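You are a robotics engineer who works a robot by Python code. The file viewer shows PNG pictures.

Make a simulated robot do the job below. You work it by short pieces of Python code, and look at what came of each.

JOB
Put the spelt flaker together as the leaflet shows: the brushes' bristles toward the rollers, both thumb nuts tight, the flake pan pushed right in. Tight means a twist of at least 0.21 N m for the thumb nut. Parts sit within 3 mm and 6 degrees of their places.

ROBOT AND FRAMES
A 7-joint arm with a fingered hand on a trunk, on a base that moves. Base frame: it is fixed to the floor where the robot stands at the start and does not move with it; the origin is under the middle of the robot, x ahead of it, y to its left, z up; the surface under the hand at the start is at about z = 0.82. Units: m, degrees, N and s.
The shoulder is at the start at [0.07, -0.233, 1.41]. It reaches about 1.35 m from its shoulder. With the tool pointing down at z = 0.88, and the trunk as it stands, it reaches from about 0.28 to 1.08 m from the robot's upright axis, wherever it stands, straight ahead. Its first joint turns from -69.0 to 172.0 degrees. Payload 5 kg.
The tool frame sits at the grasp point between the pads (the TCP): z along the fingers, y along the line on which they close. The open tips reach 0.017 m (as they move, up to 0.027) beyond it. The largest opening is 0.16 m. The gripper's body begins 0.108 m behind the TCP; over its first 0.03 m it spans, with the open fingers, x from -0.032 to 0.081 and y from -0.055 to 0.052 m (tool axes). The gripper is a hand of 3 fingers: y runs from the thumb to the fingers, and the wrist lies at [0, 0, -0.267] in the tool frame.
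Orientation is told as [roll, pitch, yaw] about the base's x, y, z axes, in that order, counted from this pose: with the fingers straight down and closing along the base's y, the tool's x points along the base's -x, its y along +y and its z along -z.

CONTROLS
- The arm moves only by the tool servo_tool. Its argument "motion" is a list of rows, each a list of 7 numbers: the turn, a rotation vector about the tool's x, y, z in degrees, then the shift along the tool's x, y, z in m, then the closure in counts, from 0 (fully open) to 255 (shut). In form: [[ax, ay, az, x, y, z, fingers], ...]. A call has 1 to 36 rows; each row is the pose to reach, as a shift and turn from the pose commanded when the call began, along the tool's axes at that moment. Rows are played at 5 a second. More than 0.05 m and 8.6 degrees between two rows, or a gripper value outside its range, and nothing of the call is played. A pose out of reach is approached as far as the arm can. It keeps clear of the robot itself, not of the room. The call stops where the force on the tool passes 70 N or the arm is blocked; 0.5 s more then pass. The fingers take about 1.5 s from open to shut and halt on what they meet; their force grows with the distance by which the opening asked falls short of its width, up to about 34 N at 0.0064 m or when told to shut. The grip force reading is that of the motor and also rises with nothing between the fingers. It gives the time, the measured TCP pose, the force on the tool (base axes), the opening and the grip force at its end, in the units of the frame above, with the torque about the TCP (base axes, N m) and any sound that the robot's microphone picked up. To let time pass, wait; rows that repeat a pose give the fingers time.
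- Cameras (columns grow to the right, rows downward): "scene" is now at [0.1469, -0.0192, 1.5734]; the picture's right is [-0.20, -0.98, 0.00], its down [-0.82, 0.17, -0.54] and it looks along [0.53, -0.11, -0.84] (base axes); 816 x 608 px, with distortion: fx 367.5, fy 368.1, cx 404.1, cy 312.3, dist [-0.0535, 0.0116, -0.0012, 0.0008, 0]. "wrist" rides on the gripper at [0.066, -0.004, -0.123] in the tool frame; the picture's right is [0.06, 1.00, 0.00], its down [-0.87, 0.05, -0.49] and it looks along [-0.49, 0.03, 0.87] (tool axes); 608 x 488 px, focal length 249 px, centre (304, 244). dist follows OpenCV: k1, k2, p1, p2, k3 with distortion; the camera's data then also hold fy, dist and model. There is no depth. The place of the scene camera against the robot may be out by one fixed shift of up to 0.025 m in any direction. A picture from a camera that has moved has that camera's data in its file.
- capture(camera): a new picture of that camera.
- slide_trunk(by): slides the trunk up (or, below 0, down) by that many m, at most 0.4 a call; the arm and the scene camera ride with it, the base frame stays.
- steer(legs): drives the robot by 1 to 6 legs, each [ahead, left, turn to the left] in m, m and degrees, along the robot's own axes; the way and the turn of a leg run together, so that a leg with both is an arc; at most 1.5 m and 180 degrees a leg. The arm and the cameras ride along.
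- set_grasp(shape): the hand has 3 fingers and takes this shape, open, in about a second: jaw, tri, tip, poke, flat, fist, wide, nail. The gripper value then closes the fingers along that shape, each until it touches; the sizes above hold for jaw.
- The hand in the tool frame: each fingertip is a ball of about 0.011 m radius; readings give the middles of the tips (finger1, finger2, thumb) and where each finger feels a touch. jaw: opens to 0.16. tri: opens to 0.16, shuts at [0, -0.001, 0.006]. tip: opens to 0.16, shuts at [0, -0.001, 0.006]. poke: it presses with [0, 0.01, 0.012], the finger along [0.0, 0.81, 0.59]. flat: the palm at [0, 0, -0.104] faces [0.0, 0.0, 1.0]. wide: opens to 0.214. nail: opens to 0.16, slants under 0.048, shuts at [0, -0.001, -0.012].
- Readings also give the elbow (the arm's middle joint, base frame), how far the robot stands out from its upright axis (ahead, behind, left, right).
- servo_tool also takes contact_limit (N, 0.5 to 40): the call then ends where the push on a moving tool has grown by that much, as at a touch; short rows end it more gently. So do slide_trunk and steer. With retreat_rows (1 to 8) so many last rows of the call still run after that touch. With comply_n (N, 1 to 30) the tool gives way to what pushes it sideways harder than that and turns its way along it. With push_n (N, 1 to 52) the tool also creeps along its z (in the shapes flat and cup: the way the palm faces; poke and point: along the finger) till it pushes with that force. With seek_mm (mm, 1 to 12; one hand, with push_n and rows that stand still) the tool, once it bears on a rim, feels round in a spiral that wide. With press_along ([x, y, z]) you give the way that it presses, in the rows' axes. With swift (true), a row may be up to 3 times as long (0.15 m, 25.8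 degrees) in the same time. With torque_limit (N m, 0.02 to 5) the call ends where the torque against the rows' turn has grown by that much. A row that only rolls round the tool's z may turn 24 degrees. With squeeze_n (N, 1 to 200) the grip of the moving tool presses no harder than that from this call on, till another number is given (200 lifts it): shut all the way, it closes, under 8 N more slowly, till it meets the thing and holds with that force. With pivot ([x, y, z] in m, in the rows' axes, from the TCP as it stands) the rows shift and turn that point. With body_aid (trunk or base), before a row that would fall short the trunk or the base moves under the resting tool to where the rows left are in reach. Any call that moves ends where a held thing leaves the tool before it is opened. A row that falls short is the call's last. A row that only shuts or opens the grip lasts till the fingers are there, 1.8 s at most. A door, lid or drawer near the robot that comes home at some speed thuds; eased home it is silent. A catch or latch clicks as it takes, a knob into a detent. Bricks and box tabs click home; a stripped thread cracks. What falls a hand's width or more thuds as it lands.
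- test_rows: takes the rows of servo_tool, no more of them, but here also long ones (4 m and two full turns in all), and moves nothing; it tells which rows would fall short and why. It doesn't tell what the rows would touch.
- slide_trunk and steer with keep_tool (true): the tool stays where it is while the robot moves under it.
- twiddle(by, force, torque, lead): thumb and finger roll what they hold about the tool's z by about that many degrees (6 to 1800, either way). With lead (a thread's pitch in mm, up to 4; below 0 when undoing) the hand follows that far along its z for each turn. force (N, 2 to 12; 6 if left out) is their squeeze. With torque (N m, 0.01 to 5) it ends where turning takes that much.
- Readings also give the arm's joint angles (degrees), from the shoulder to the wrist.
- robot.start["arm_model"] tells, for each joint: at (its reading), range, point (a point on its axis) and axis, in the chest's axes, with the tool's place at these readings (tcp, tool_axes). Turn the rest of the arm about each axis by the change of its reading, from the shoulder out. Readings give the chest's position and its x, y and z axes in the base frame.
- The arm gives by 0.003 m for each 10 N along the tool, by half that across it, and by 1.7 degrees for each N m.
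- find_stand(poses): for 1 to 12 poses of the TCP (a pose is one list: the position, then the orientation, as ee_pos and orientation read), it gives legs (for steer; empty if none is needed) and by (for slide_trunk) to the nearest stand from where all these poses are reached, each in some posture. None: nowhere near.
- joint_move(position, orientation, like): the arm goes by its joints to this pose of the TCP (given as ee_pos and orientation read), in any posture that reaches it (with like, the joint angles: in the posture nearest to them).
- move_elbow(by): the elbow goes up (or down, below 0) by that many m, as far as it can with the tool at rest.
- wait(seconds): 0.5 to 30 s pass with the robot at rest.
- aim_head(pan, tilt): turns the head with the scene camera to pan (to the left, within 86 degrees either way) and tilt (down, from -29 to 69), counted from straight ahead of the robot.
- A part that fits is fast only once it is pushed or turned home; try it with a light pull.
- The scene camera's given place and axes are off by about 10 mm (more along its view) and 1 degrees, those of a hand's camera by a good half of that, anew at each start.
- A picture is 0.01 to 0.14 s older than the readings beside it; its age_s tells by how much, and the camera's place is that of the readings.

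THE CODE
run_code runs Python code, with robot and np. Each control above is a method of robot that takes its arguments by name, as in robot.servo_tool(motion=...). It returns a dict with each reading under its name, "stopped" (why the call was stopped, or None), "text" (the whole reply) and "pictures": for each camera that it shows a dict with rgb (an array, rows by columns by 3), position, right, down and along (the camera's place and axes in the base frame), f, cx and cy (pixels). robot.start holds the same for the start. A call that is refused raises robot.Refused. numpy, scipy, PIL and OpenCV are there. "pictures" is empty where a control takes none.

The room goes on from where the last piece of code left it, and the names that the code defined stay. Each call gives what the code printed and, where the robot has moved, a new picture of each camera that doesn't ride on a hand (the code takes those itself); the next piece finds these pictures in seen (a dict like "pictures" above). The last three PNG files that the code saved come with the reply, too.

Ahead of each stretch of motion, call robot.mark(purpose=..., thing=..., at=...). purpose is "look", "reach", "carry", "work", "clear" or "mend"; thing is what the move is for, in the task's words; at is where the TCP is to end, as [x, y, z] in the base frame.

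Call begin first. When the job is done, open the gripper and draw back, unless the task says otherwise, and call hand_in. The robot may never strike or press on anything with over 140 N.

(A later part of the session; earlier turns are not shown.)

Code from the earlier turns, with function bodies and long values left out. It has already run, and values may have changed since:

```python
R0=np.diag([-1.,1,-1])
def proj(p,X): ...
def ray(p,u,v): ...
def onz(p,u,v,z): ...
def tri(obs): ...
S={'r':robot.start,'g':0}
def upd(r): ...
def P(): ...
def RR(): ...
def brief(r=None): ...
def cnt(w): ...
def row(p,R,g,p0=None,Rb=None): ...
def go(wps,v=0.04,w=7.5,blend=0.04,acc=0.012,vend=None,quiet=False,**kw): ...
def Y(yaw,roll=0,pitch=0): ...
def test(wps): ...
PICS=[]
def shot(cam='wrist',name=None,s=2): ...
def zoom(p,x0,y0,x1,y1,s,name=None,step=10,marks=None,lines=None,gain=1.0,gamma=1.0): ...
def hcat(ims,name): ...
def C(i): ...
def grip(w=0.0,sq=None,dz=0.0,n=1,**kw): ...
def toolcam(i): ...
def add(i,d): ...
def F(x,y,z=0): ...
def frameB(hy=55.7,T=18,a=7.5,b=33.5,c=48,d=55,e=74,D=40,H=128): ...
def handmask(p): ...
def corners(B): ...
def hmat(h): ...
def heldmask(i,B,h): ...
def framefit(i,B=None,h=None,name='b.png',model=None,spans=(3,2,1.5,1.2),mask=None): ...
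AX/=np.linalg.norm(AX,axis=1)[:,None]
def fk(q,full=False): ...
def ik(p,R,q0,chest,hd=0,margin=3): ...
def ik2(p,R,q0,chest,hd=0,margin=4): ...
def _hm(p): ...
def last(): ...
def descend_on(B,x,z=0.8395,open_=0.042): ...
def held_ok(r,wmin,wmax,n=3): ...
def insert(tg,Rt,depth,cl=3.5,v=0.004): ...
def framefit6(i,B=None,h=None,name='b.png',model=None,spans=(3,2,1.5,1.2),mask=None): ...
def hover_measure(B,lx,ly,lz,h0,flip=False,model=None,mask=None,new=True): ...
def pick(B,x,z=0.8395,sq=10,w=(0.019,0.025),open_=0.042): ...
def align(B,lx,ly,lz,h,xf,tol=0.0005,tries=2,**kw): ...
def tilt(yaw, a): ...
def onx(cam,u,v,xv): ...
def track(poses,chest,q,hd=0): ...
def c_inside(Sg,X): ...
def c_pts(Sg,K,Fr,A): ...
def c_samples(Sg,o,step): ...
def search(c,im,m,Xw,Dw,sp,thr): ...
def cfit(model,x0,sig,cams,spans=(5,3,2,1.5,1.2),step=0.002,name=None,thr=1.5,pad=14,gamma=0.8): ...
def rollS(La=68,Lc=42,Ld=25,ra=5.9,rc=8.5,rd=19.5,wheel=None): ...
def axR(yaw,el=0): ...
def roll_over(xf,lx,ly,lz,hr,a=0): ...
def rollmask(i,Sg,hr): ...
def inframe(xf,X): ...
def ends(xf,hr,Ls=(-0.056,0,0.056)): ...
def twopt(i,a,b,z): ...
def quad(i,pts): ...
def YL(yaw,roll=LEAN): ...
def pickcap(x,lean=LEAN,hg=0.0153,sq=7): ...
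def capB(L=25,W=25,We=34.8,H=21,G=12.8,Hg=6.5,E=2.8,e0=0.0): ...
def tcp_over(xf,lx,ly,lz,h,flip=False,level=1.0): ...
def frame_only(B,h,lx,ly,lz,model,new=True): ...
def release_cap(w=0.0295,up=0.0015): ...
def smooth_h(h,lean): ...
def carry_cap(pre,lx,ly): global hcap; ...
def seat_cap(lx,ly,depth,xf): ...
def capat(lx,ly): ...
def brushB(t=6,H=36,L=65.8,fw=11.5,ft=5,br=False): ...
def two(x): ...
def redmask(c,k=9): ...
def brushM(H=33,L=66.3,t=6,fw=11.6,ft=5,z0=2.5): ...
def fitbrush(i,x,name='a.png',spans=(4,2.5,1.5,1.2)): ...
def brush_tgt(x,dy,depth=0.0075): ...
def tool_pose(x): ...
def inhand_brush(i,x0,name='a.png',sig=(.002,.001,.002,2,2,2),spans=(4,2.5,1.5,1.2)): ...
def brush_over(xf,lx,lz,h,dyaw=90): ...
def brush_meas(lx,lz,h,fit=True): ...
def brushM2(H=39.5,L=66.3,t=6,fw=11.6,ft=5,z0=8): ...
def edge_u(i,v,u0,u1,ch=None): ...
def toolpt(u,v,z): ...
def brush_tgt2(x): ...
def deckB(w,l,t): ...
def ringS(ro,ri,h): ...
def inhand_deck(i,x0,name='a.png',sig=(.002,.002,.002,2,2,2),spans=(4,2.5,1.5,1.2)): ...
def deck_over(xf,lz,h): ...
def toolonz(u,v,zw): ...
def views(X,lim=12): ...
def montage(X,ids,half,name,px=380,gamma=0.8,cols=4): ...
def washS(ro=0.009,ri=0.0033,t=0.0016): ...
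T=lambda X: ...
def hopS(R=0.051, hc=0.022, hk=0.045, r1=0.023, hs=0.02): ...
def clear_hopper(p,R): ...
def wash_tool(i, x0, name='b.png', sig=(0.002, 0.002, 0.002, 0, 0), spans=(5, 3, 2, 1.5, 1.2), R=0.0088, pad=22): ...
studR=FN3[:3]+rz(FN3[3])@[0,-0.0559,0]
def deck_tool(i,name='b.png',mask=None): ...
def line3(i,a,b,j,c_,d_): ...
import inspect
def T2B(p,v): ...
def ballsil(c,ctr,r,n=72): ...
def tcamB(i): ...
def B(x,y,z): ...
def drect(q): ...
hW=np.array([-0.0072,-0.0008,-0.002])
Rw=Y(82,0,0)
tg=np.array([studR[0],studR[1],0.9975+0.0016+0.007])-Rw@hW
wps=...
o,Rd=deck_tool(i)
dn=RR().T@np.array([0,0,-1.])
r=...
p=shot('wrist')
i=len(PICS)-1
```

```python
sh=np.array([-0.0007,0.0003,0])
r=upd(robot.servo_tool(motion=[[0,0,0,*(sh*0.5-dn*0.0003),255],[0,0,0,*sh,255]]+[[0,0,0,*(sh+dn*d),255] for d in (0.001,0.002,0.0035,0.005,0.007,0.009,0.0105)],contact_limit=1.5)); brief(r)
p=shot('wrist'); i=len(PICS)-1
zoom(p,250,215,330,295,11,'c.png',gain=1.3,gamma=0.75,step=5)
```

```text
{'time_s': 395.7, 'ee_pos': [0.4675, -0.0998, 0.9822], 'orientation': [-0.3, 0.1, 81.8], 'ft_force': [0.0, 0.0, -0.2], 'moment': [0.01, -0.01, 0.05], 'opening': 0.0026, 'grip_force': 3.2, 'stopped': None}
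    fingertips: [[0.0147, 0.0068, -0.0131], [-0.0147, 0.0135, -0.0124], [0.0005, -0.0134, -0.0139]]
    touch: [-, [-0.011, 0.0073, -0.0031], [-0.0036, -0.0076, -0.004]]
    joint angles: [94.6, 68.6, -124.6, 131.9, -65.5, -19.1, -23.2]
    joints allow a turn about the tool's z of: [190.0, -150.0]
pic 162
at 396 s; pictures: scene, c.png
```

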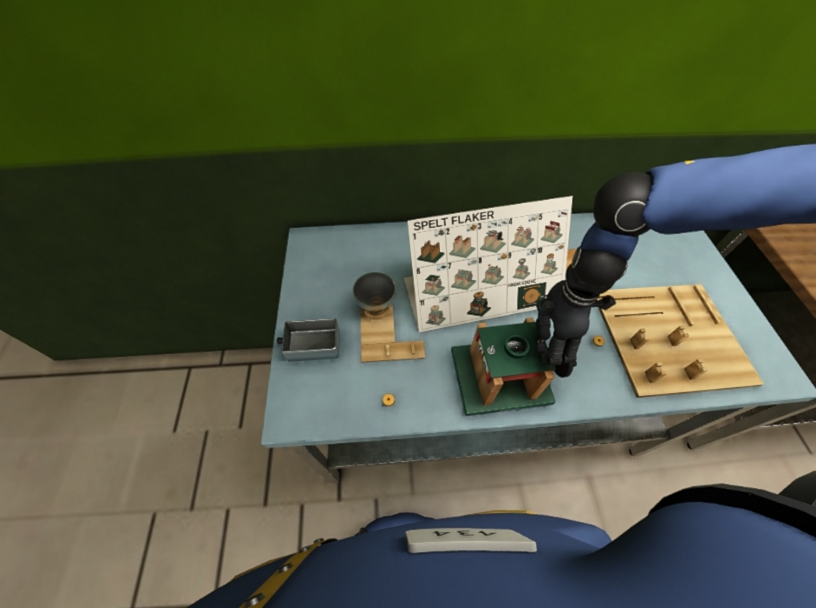

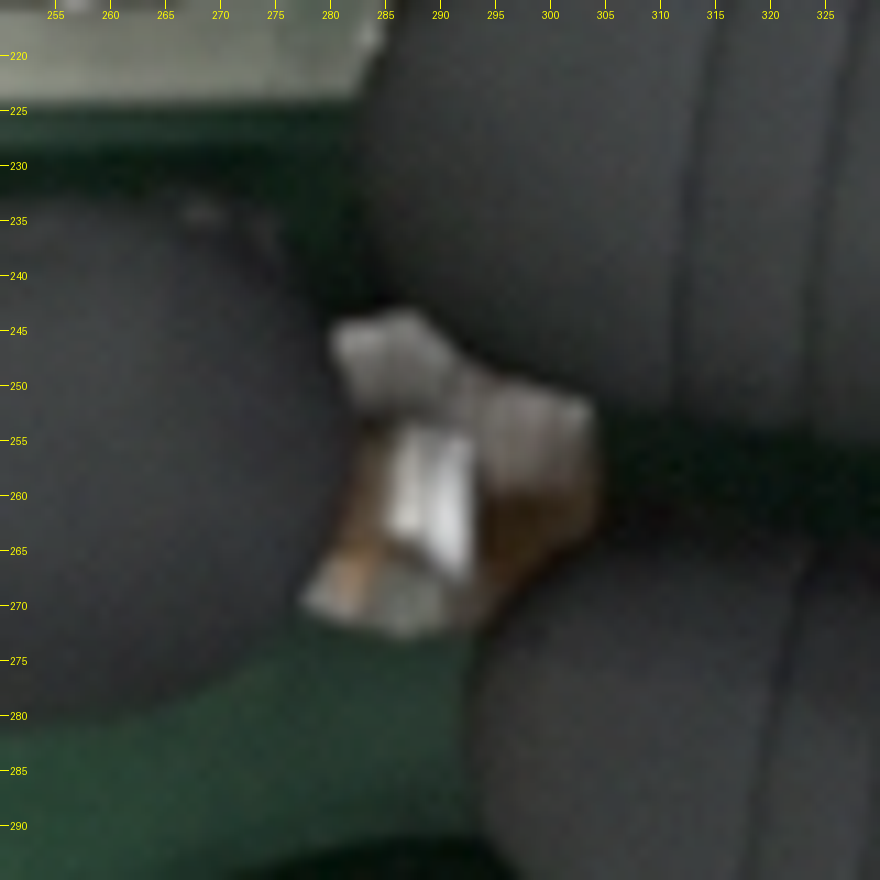

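```python
nL=np.array([0.466,0.248,0.83]); nR=np.array([0.511,-0.323,0.83])
print(views(nL)); print(views(nR))
```

```text
[(0.144, 11, 181, 169), (0.144, 12, 181, 169), (0.16, 10, 227, 167), (0.181, 13, 243, 162), (0.186, 9, 182, 155), (0.226, 151, 376, 346), (0.235, 149, 371, 358), (0.237, 148, 370, 356), (0.239, 150, 372, 367), (0.246, 152, 400, 388), (0.348, 86, 536, 128), (0.348, 87, 535, 127)]
[(0.132, 54, 262, 113), (0.133, 52, 263, 110), (0.133, 53, 263, 108), (0.136, 55, 263, 114), (0.177, 51, 276, 107), (0.275, 102, 358, 358), (0.277, 103, 356, 358), (0.28, 36, 271, 338), (0.285, 104, 355, 344), (0.288, 101, 353, 339), (0.301, 37, 272, 316), (0.328, 35, 277, 289)]
at 396 s; pictures: none, as the robot has not moved
```

```python
montage(nL,[11,10,13,9,151,148,152,86],0.03,'a.png')
montage(nR,[54,52,55,51,102,36,104,101],0.03,'b.png')
# leaflet steps 7-9
for k in (127,128,131,135,136): print(k,np.round(PICS[k]['tp'],3))
print([ (i,PICS[i]['cam']) for i in range(0,8)])
```

```text
127 [0.615 0.244 0.851]
128 [0.616 0.242 0.83 ]
131 [0.615 0.244 0.825]
135 [0.483 0.024 1.005]
136 [0.482 0.025 0.999]
[(0, 'wrist'), (1, 'scene'), (2, 'wrist'), (3, 'wrist'), (4, 'wrist'), (5, 'wrist'), (6, 'wrist'), (7, 'wrist')]
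at 396 s; pictures: a.png, b.png
```

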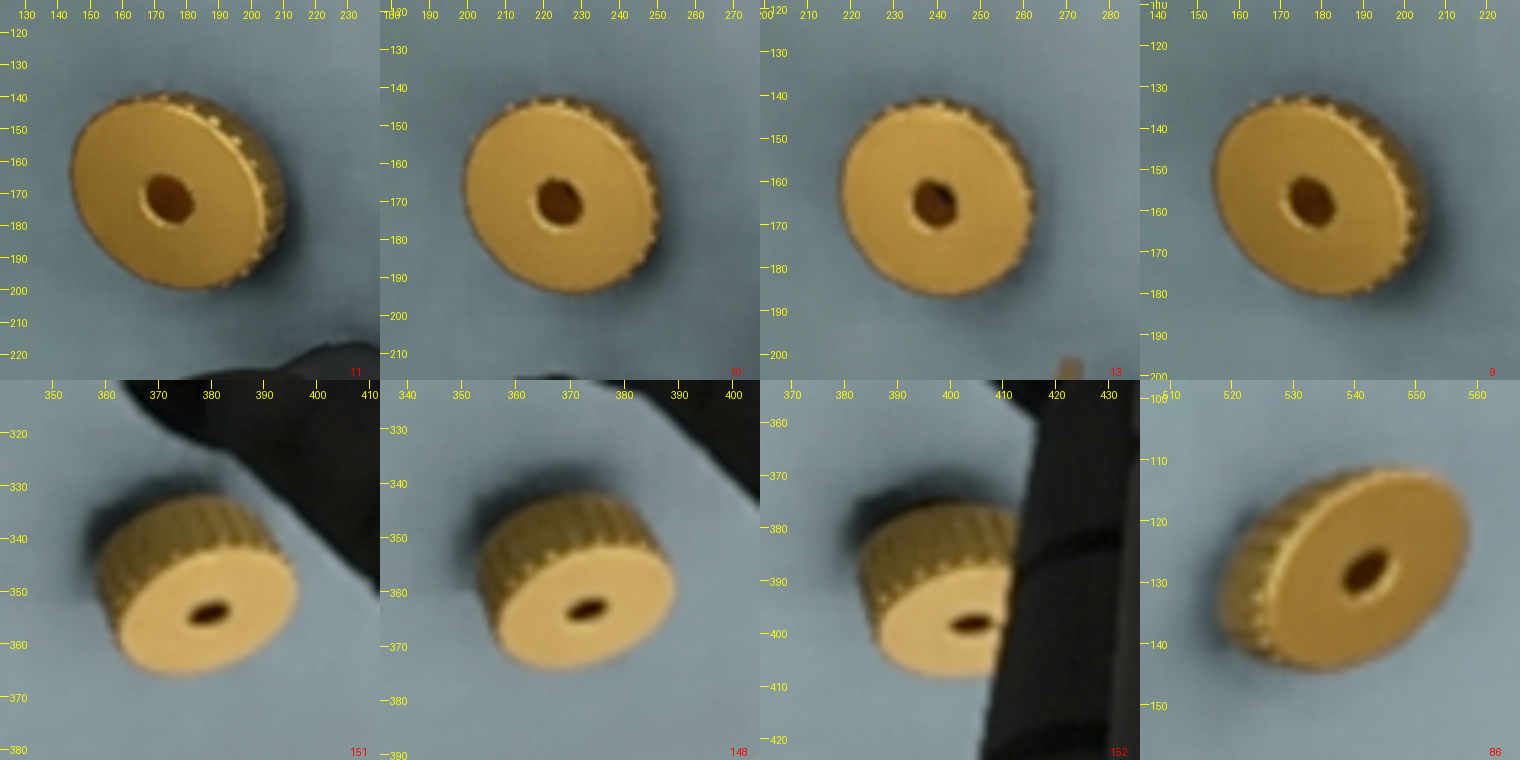

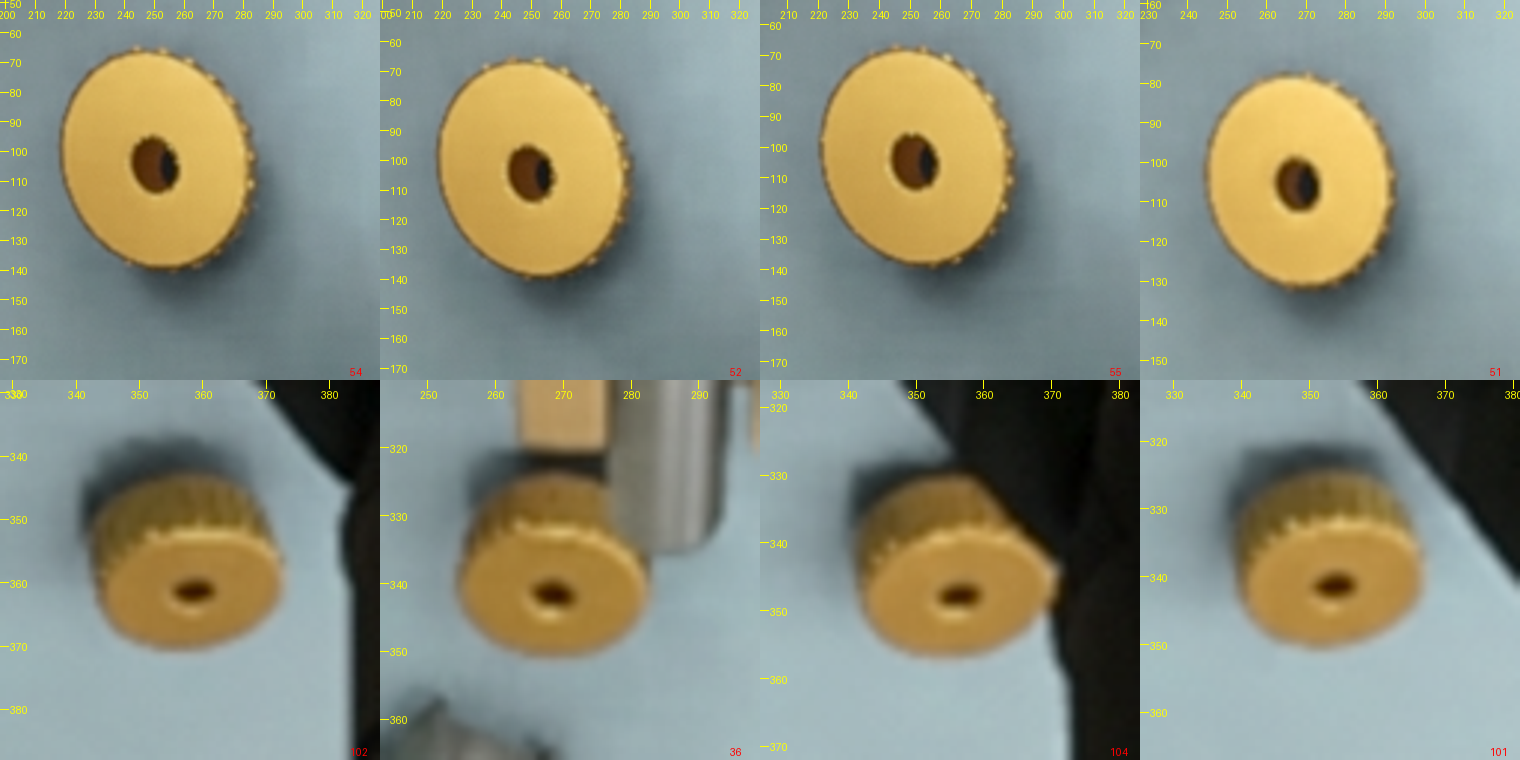

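```python
I3=np.eye(3)
def nutS(R=0.0145,t=0.012,ri=0.0032): return np.array([[-t,0,R,R],[-1e-5,0,ri,ri]])
print(R0)
def nutfit(ids,x0,name):
    # x: top centre, R, thickness
    Rz=np.array([[0,1,0],[0,0,1],[1,0,0]]).T
    return cfit(lambda x:(nutS(x[3],x[4]),x[:3],AX),x0,(.004,.004,.004,.002,.003),[C(i) for i in ids],name=name,spans=(7,5,3,2,1.5),step=0.0015)
AX=np.diag([1,-1,-1])@R0
for ids,n0 in (([151,148,152],nL),([11,10,13,9],nL),([54,52,51,102,101],nR)):
    rays=[]
    print([np.round(onz(C(i),*uv,0.839),4) for i,uv in zip(ids,{151:[(379.5,354),(373.5,363),(404,398)],11:[(175,172),(224,170),(239,166),(177,158)],54:[(250,104),(249,104),(268,107),(358.5,361),(353.5,341)]}[ids[0]])])
print(AX)
```

```text
[[-1.  0.  0.]
 [ 0.  1.  0.]
 [ 0.  0. -1.]]
[array([0.469 , 0.2448, 0.839 ]), array([0.4685, 0.2445, 0.839 ]), array([0.4675, 0.246 , 0.839 ])]
[array([0.4649, 0.2476, 0.839 ]), array([0.4656, 0.2474, 0.839 ]), array([0.4673, 0.2486, 0.839 ]), array([0.4655, 0.2478, 0.839 ])]
[array([ 0.511 , -0.3277,  0.839 ]), array([ 0.5128, -0.3276,  0.839 ]), array([ 0.5135, -0.3256,  0.839 ]), array([ 0.5134, -0.3314,  0.839 ]), array([ 0.5127, -0.3323,  0.839 ])]
[[-1.  0.  0.]
 [ 0. -1.  0.]
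 [ 0.  0.  1.]]
at 396 s; pictures: none, as the robot has not moved
```

```python
AX=np.eye(3)
def nf(i,uv,z=0.838,name='a.png'):
    p0=onz(C(i),*uv,z)
    return cfit(lambda x:(nutS(x[3],x[4]),x[:3],AX),[*p0,0.0145,0.012],(.004,.004,1e-5,.002,.003),[C(i)],name=name,spans=(5,3,2,1.5),step=0.0015)
nf(151,(379.5,354),name='a.png'); nf(148,(373.5,363),name=None); nf(11,(175,172),name='b.png'); nf(102,(358.5,361),name='c.png'); nf(101,(353.5,341),name=None); nf(54,(250,104),name=None); nf(51,(268,107),name=None)
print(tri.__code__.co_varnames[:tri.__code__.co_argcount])
```

```text
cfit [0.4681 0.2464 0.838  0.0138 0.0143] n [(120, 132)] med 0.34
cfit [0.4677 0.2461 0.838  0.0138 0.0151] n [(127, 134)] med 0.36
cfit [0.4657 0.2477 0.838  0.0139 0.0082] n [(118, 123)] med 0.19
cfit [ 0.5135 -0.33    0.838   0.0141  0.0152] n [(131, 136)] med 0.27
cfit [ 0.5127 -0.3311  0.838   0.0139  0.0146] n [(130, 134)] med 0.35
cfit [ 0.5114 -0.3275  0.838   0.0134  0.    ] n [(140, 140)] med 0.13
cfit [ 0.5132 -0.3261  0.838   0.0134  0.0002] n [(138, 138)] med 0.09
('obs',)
at 396 s; pictures: a.png, b.png, c.png
```

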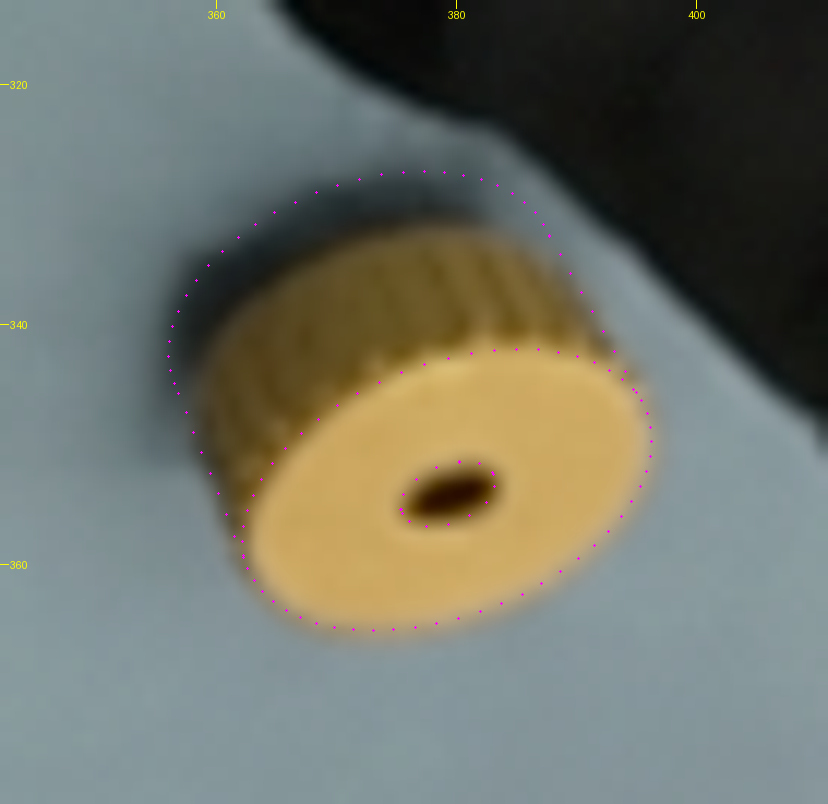

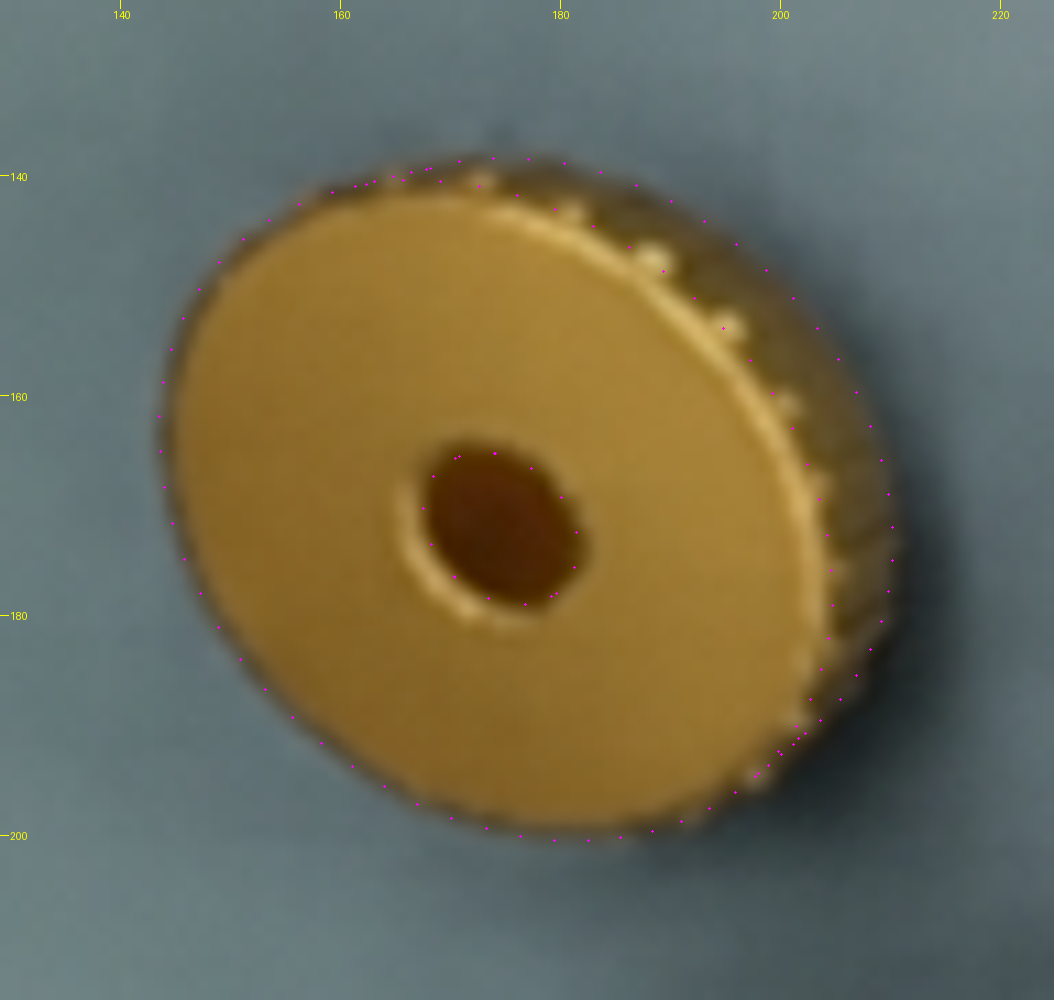

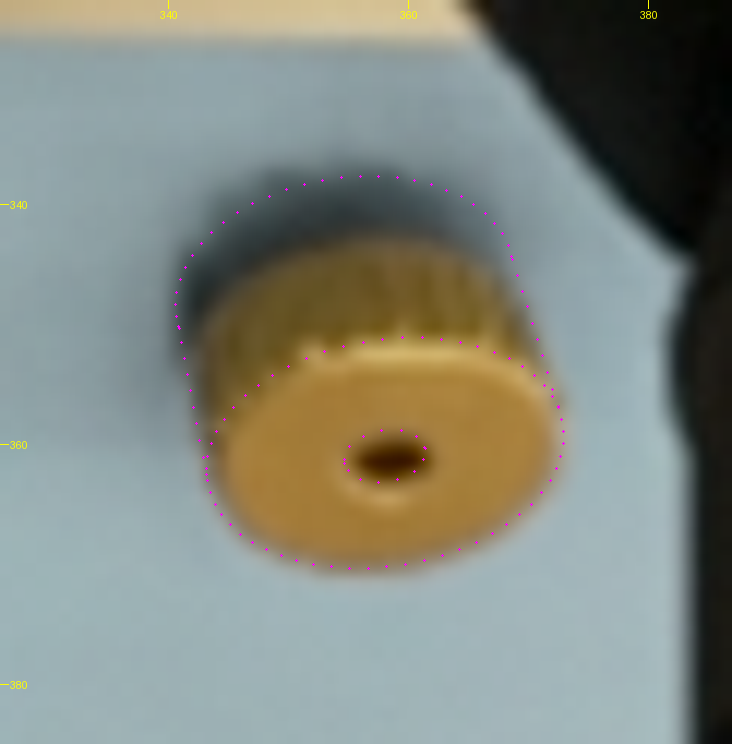

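```python
robot.mark(purpose='clear',thing='washer',at=[0.4675,-0.100,1.025])
r=grip(0.022,n=2)
r=go([(P()+[0,0,0.040],None,cnt(0.04))],v=0.015,acc=0.006)
p=shot('wrist','a.png'); i=len(PICS)-1
o,Rd=deck_tool(i,name=None)
zoom(p,255,185,325,265,11,'c.png',gain=1.3,gamma=0.75,step=5,marks=[np.ravel(proj(toolcam(i),o+Rd@np.array([-0.0559,0,h])))+.5 for h in (0.0016,0.020)])
```

```text
{'time_s': 397.2, 'ee_pos': [0.4678, -0.0998, 0.9817], 'orientation': [-0.3, 0.1, 81.8], 'ft_force': [-0.1, -0.5, 0.9], 'moment': [-0.03, -0.04, -0.01], 'opening': 0.0209, 'grip_force': 0.0, 'stopped': None}
    mean force: [-0.16, -0.01, -0.05]
    fingertips: [[0.0154, 0.0206, -0.0117], [-0.0152, 0.021, -0.0127], [-0.0001, -0.0236, -0.0138]]
    joint angles: [94.6, 68.5, -124.6, 131.9, -65.5, -19.1, -23.2]
    joints allow a turn about the tool's z of: [190.0, -150.0]
{'time_s': 398.5, 'ee_pos': [0.4677, -0.1015, 1.0221], 'orientation': [-0.3, 0.1, 81.8], 'ft_force': [0.2, 0.2, -0.4], 'moment': [0.0, 0.0, 0.0], 'opening': 0.0369, 'grip_force': 0.0, 'stopped': None}
    fingertips: [[0.0146, 0.0296, -0.0109], [-0.0152, 0.0307, -0.0111], [0.0001, -0.0316, -0.013]]
    joint angles: [97.8, 70.0, -122.3, 134.4, -69.9, -15.9, -21.1]
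    joints allow a turn about the tool's z of: [190.0, -150.0]
pic 163
fit [-0.0617  0.0034  0.044  -0.3828 -0.7397 -0.1944] n [(166, 175)] med 0.22
at 399 s; pictures: scene, a.png, c.png
```

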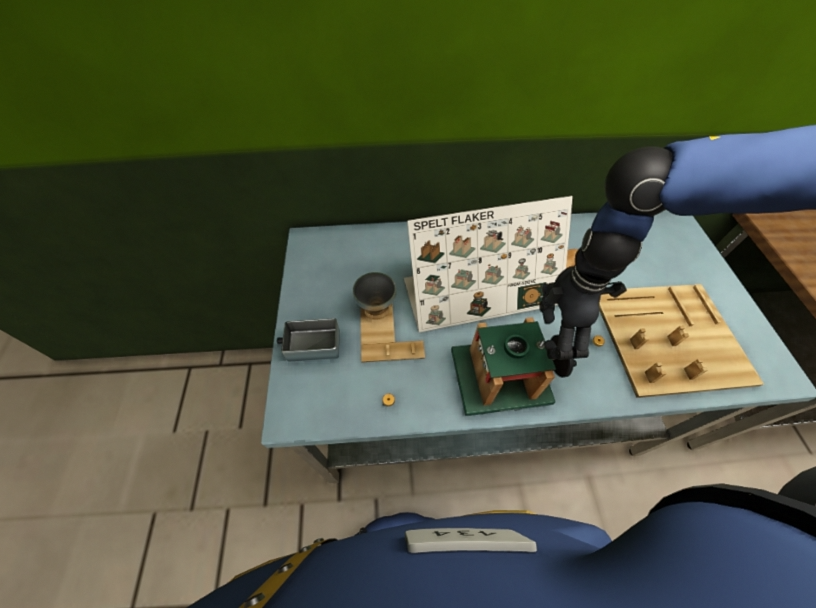

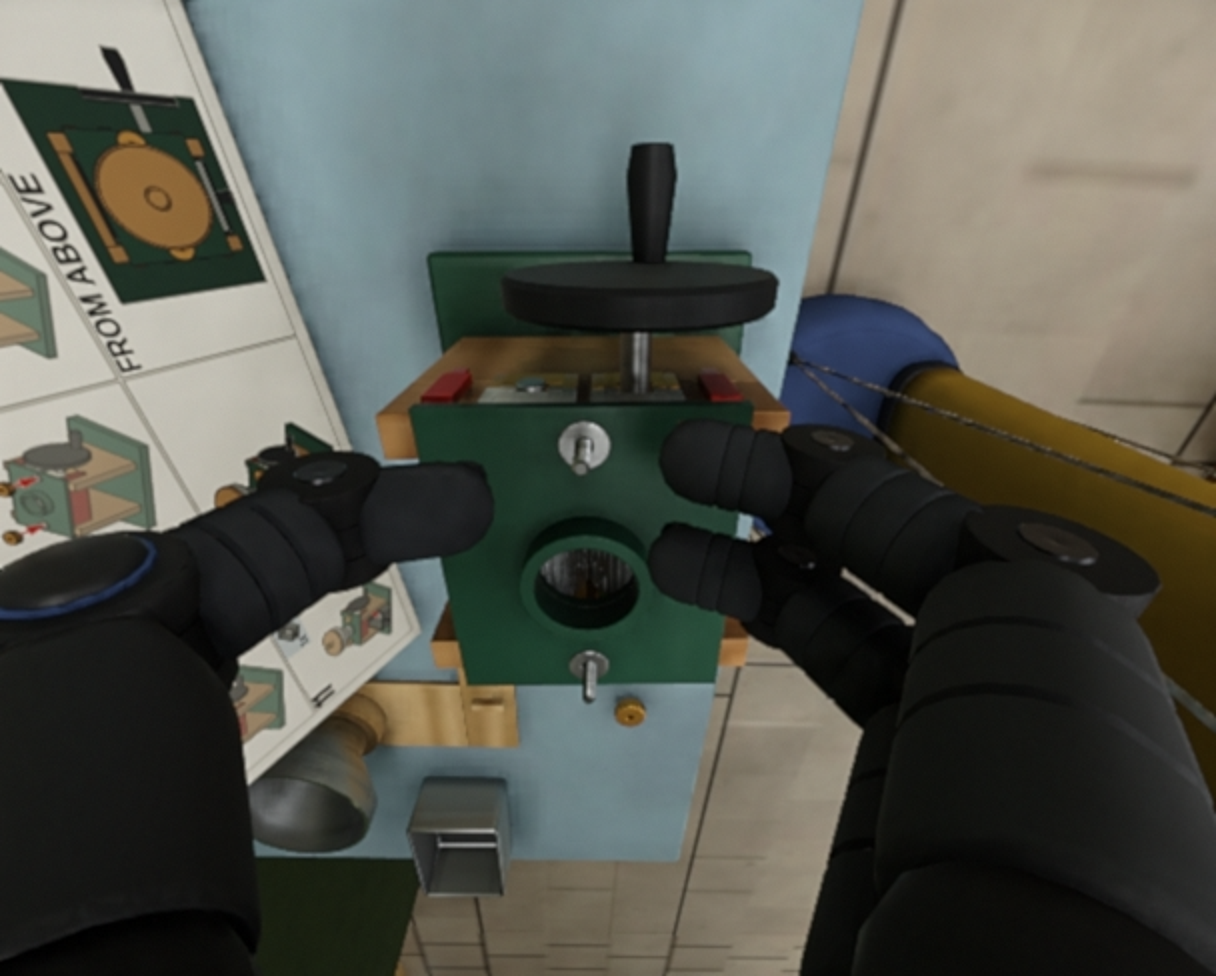

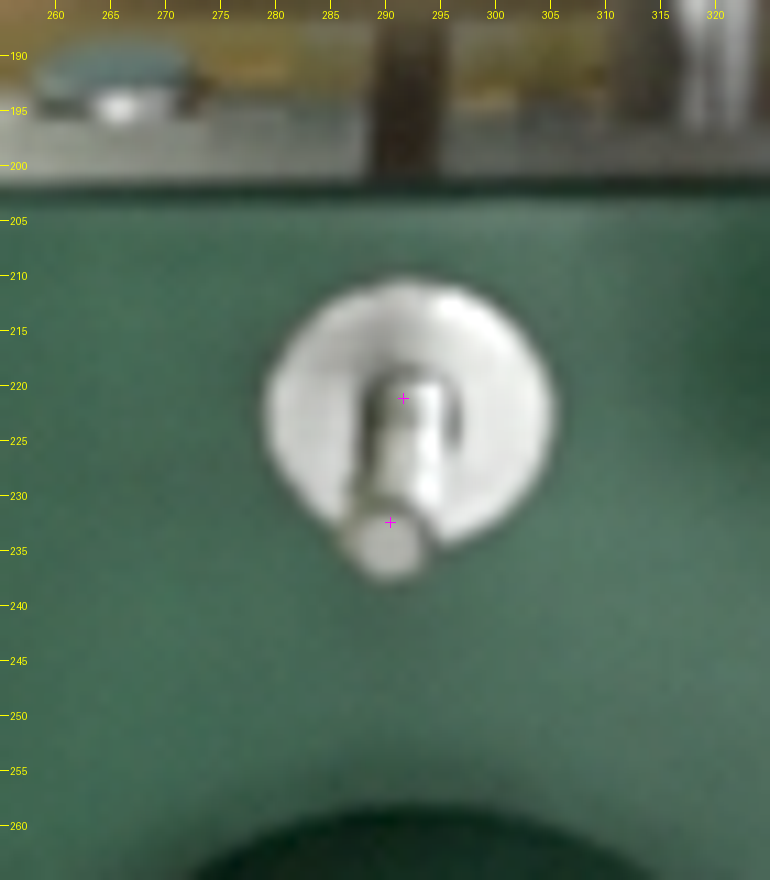

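```python
c=toolcam(163)
def on_deck(c,o,Rd,u,v,h):
    d=ray(c,u-.5,v-.5); oc=np.array(c['position']); n=Rd[:,2]; t=((o+n*h-oc)@n)/(d@n); return Rd.T@(oc+t*d-o)
print(on_deck(c,o,Rd,290.6,234.4,0.020),on_deck(c,o,Rd,292.2,222.7,0.0016))
zoom(PICS[163],275,315,315,360,16,'a.png',step=5,marks=[np.ravel(proj(c,o+Rd@np.array([0.0559,0,h])))+.5 for h in (0.0016,0.020)])
# find good views of the leaflet panel 8
L8=np.array([0.695,-0.06,0.93]); print(views(L8,20))
```

```text
[-0.0545  0.      0.02  ] [-0.0548  0.0003  0.0016]
[(0.242, 108, 10, 201), (0.245, 109, 17, 199), (0.258, 107, 41, 187), (0.265, 106, 49, 185), (0.268, 105, 51, 185), (0.312, 162, 25, 275), (0.317, 161, 36, 268), (0.32, 160, 42, 266), (0.322, 73, 326, 380), (0.324, 22, 329, 375), (0.324, 42, 77, 162), (0.324, 74, 327, 379), (0.325, 86, 240, 376), (0.325, 87, 240, 375), (0.326, 136, 71, 290), (0.327, 21, 325, 369), (0.327, 72, 326, 370), (0.327, 159, 47, 261), (0.328, 135, 77, 286), (0.329, 84, 240, 369)]
at 399 s; pictures: a.png
```

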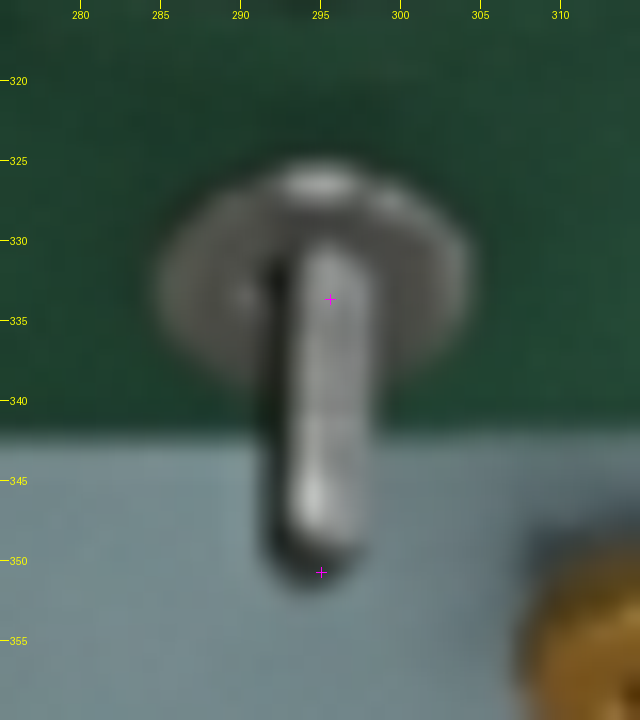

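```python
hcat([zoom(PICS[108],0,100,170,330,4,None,gamma=0.8,step=0),zoom(PICS[42],0,40,200,270,4,None,gamma=0.8,step=0)],'a.png')
zoom(PICS[86],130,300,400,470,5.5,'b.png',gamma=0.8,step=0)
zoom(PICS[73],200,300,450,470,6,'c.png',gamma=0.8,step=0)
```

```text
at 399 s; pictures: a.png, b.png, c.png
```

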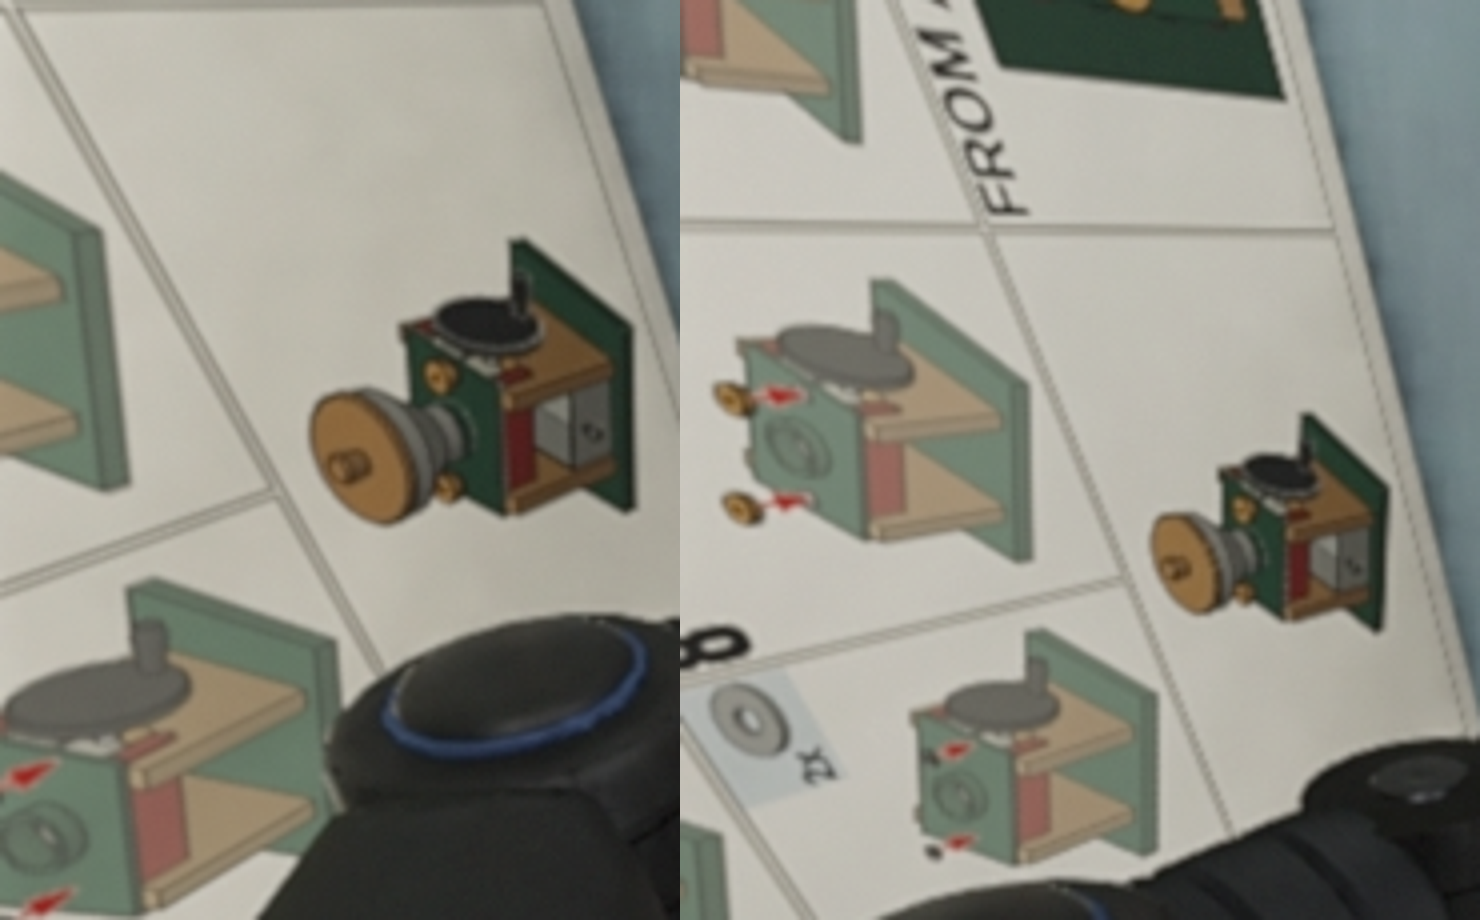

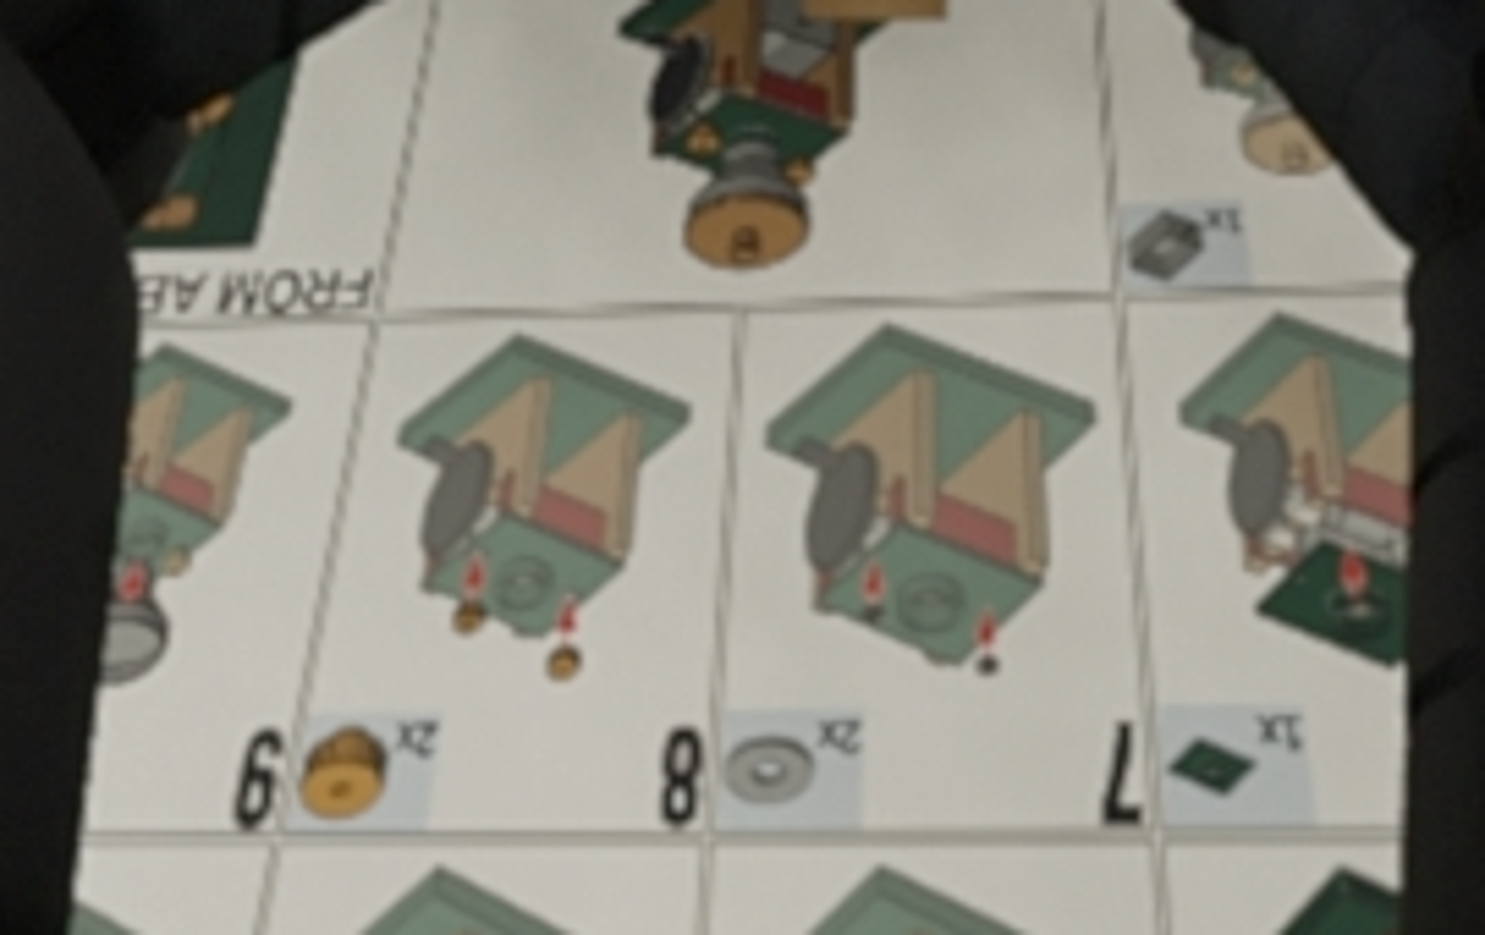

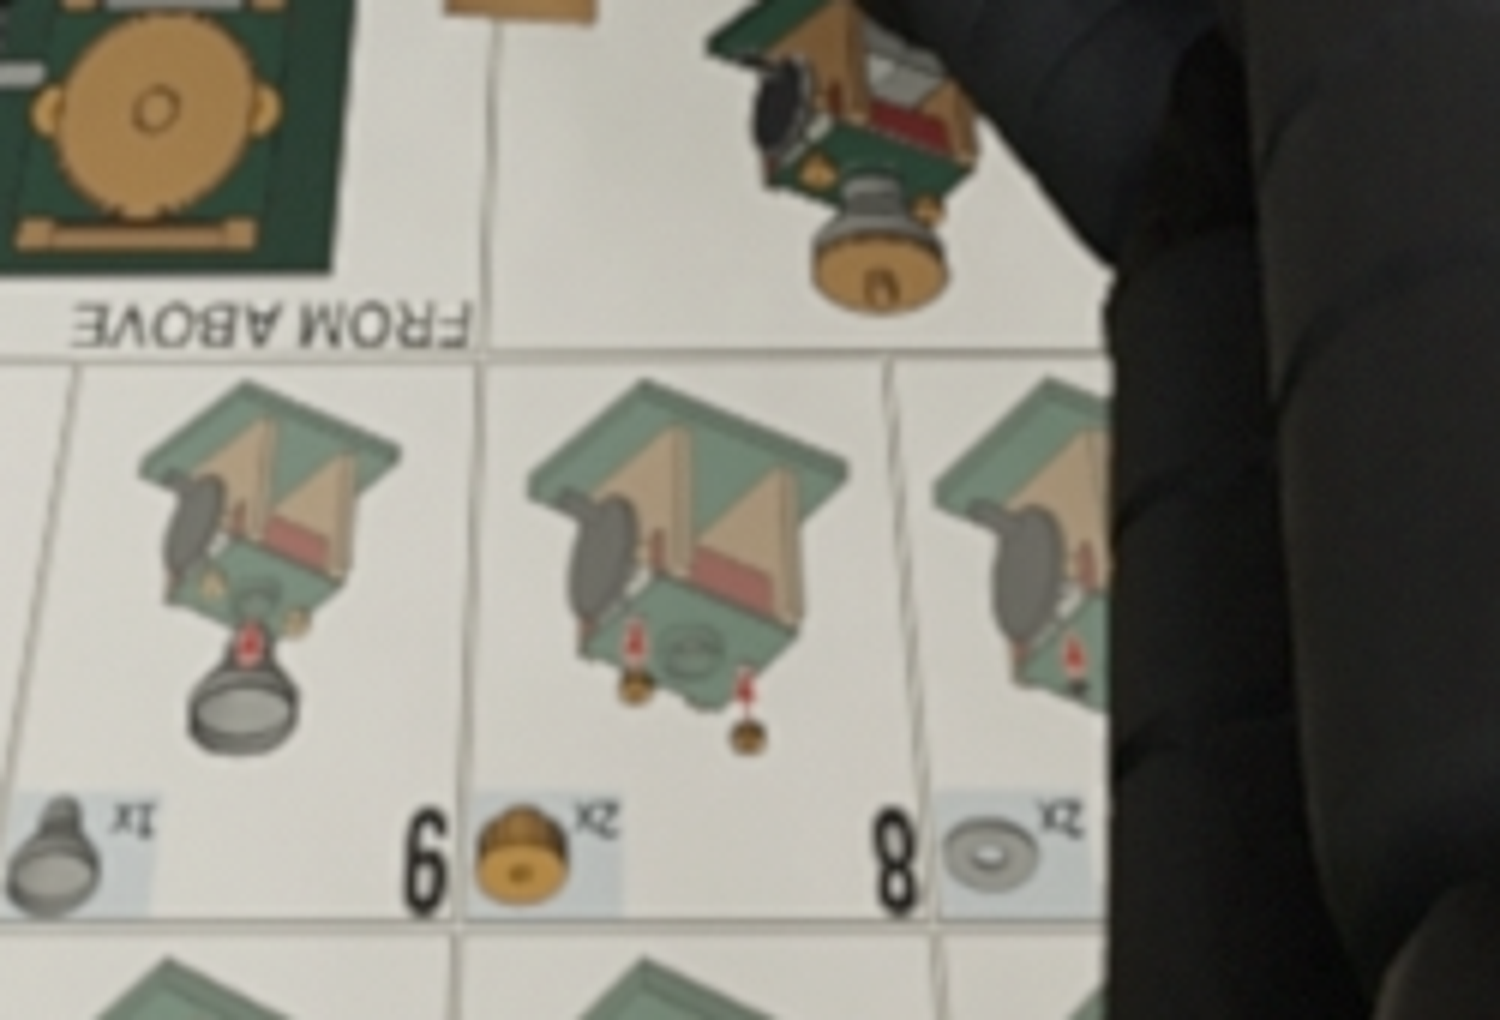

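```python
SR=np.array([-0.0545,0.0,0.020])
nutR=np.array([0.5125,-0.327,0.8365]); Rn=Y(86)
pre=np.array([nutR[0]+0.002,nutR[1],0.885])
wps=[([0.48,-0.16,1.035],Y(84),None),([0.51,-0.29,0.99],Rn,None),(pre,Rn,None)]
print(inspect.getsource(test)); test(wps+[([nutR[0],nutR[1],0.839],Rn,None)])
```

```text
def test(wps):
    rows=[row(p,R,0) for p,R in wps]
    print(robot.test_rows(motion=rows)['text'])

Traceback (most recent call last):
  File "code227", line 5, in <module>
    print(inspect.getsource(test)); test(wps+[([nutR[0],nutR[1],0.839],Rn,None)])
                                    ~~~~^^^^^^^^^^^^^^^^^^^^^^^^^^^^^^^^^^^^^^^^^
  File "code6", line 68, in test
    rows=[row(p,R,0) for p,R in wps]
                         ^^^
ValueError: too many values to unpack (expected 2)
at 399 s; pictures: none, as the robot has not moved
```

```python
t=robot.test_rows(motion=[row(p,R,0) for p,R,_ in wps+[([nutR[0],nutR[1],0.839],Rn,None)]])['text']; print(t)
robot.mark(purpose='reach',thing='thumb nut',at=[nutR[0],nutR[1],0.839])
if 'short' not in t.split('\n')[0] or 'no row' in t.lower() or 'all' in t.lower():
    r=go(wps,v=0.04,blend=0.05)
    r=upd(robot.set_grasp(shape='tip')); S['g']=0; brief(r)
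    p=shot('wrist','a.png'); i=len(PICS)-1
```

```text
every row is in reach
fingertips at the last pose, as now bent (base frame): [[0.482, -0.338, 0.849], [0.484, -0.308, 0.849], [0.544, -0.328, 0.851]]
{'time_s': 401.3, 'ee_pos': [0.5148, -0.3254, 0.8841], 'orientation': [0.0, -0.4, 86.1], 'ft_force': [-0.1, 1.0, -0.9], 'moment': [0.02, 0.01, 0.0], 'opening': 0.0373, 'grip_force': 0.1, 'stopped': None}
    fingertips: [[0.0146, 0.0296, -0.0109], [-0.0152, 0.0307, -0.0111], [0.0001, -0.0316, -0.013]]
    joint angles: [84.4, 79.4, -120.4, 106.2, -55.3, -10.6, -62.4]
    joints allow a turn about the tool's z of: [230.0, -110.0]
{'time_s': 402.2, 'ee_pos': [0.5148, -0.3253, 0.8842], 'orientation': [-0.1, -0.4, 86.1], 'ft_force': [-0.2, 0.3, -0.1], 'moment': [0.01, 0.03, 0.0], 'opening': 0.158, 'grip_force': 0.0, 'stopped': None}
    fingertips: [[0.0151, 0.0882, 0.0077], [-0.0153, 0.0884, 0.0067], [-0.0002, -0.0906, 0.0057]]
    joint angles: [84.4, 79.4, -120.4, 106.3, -55.3, -10.6, -62.4]
pic 164
at 402 s; pictures: scene, a.png
```

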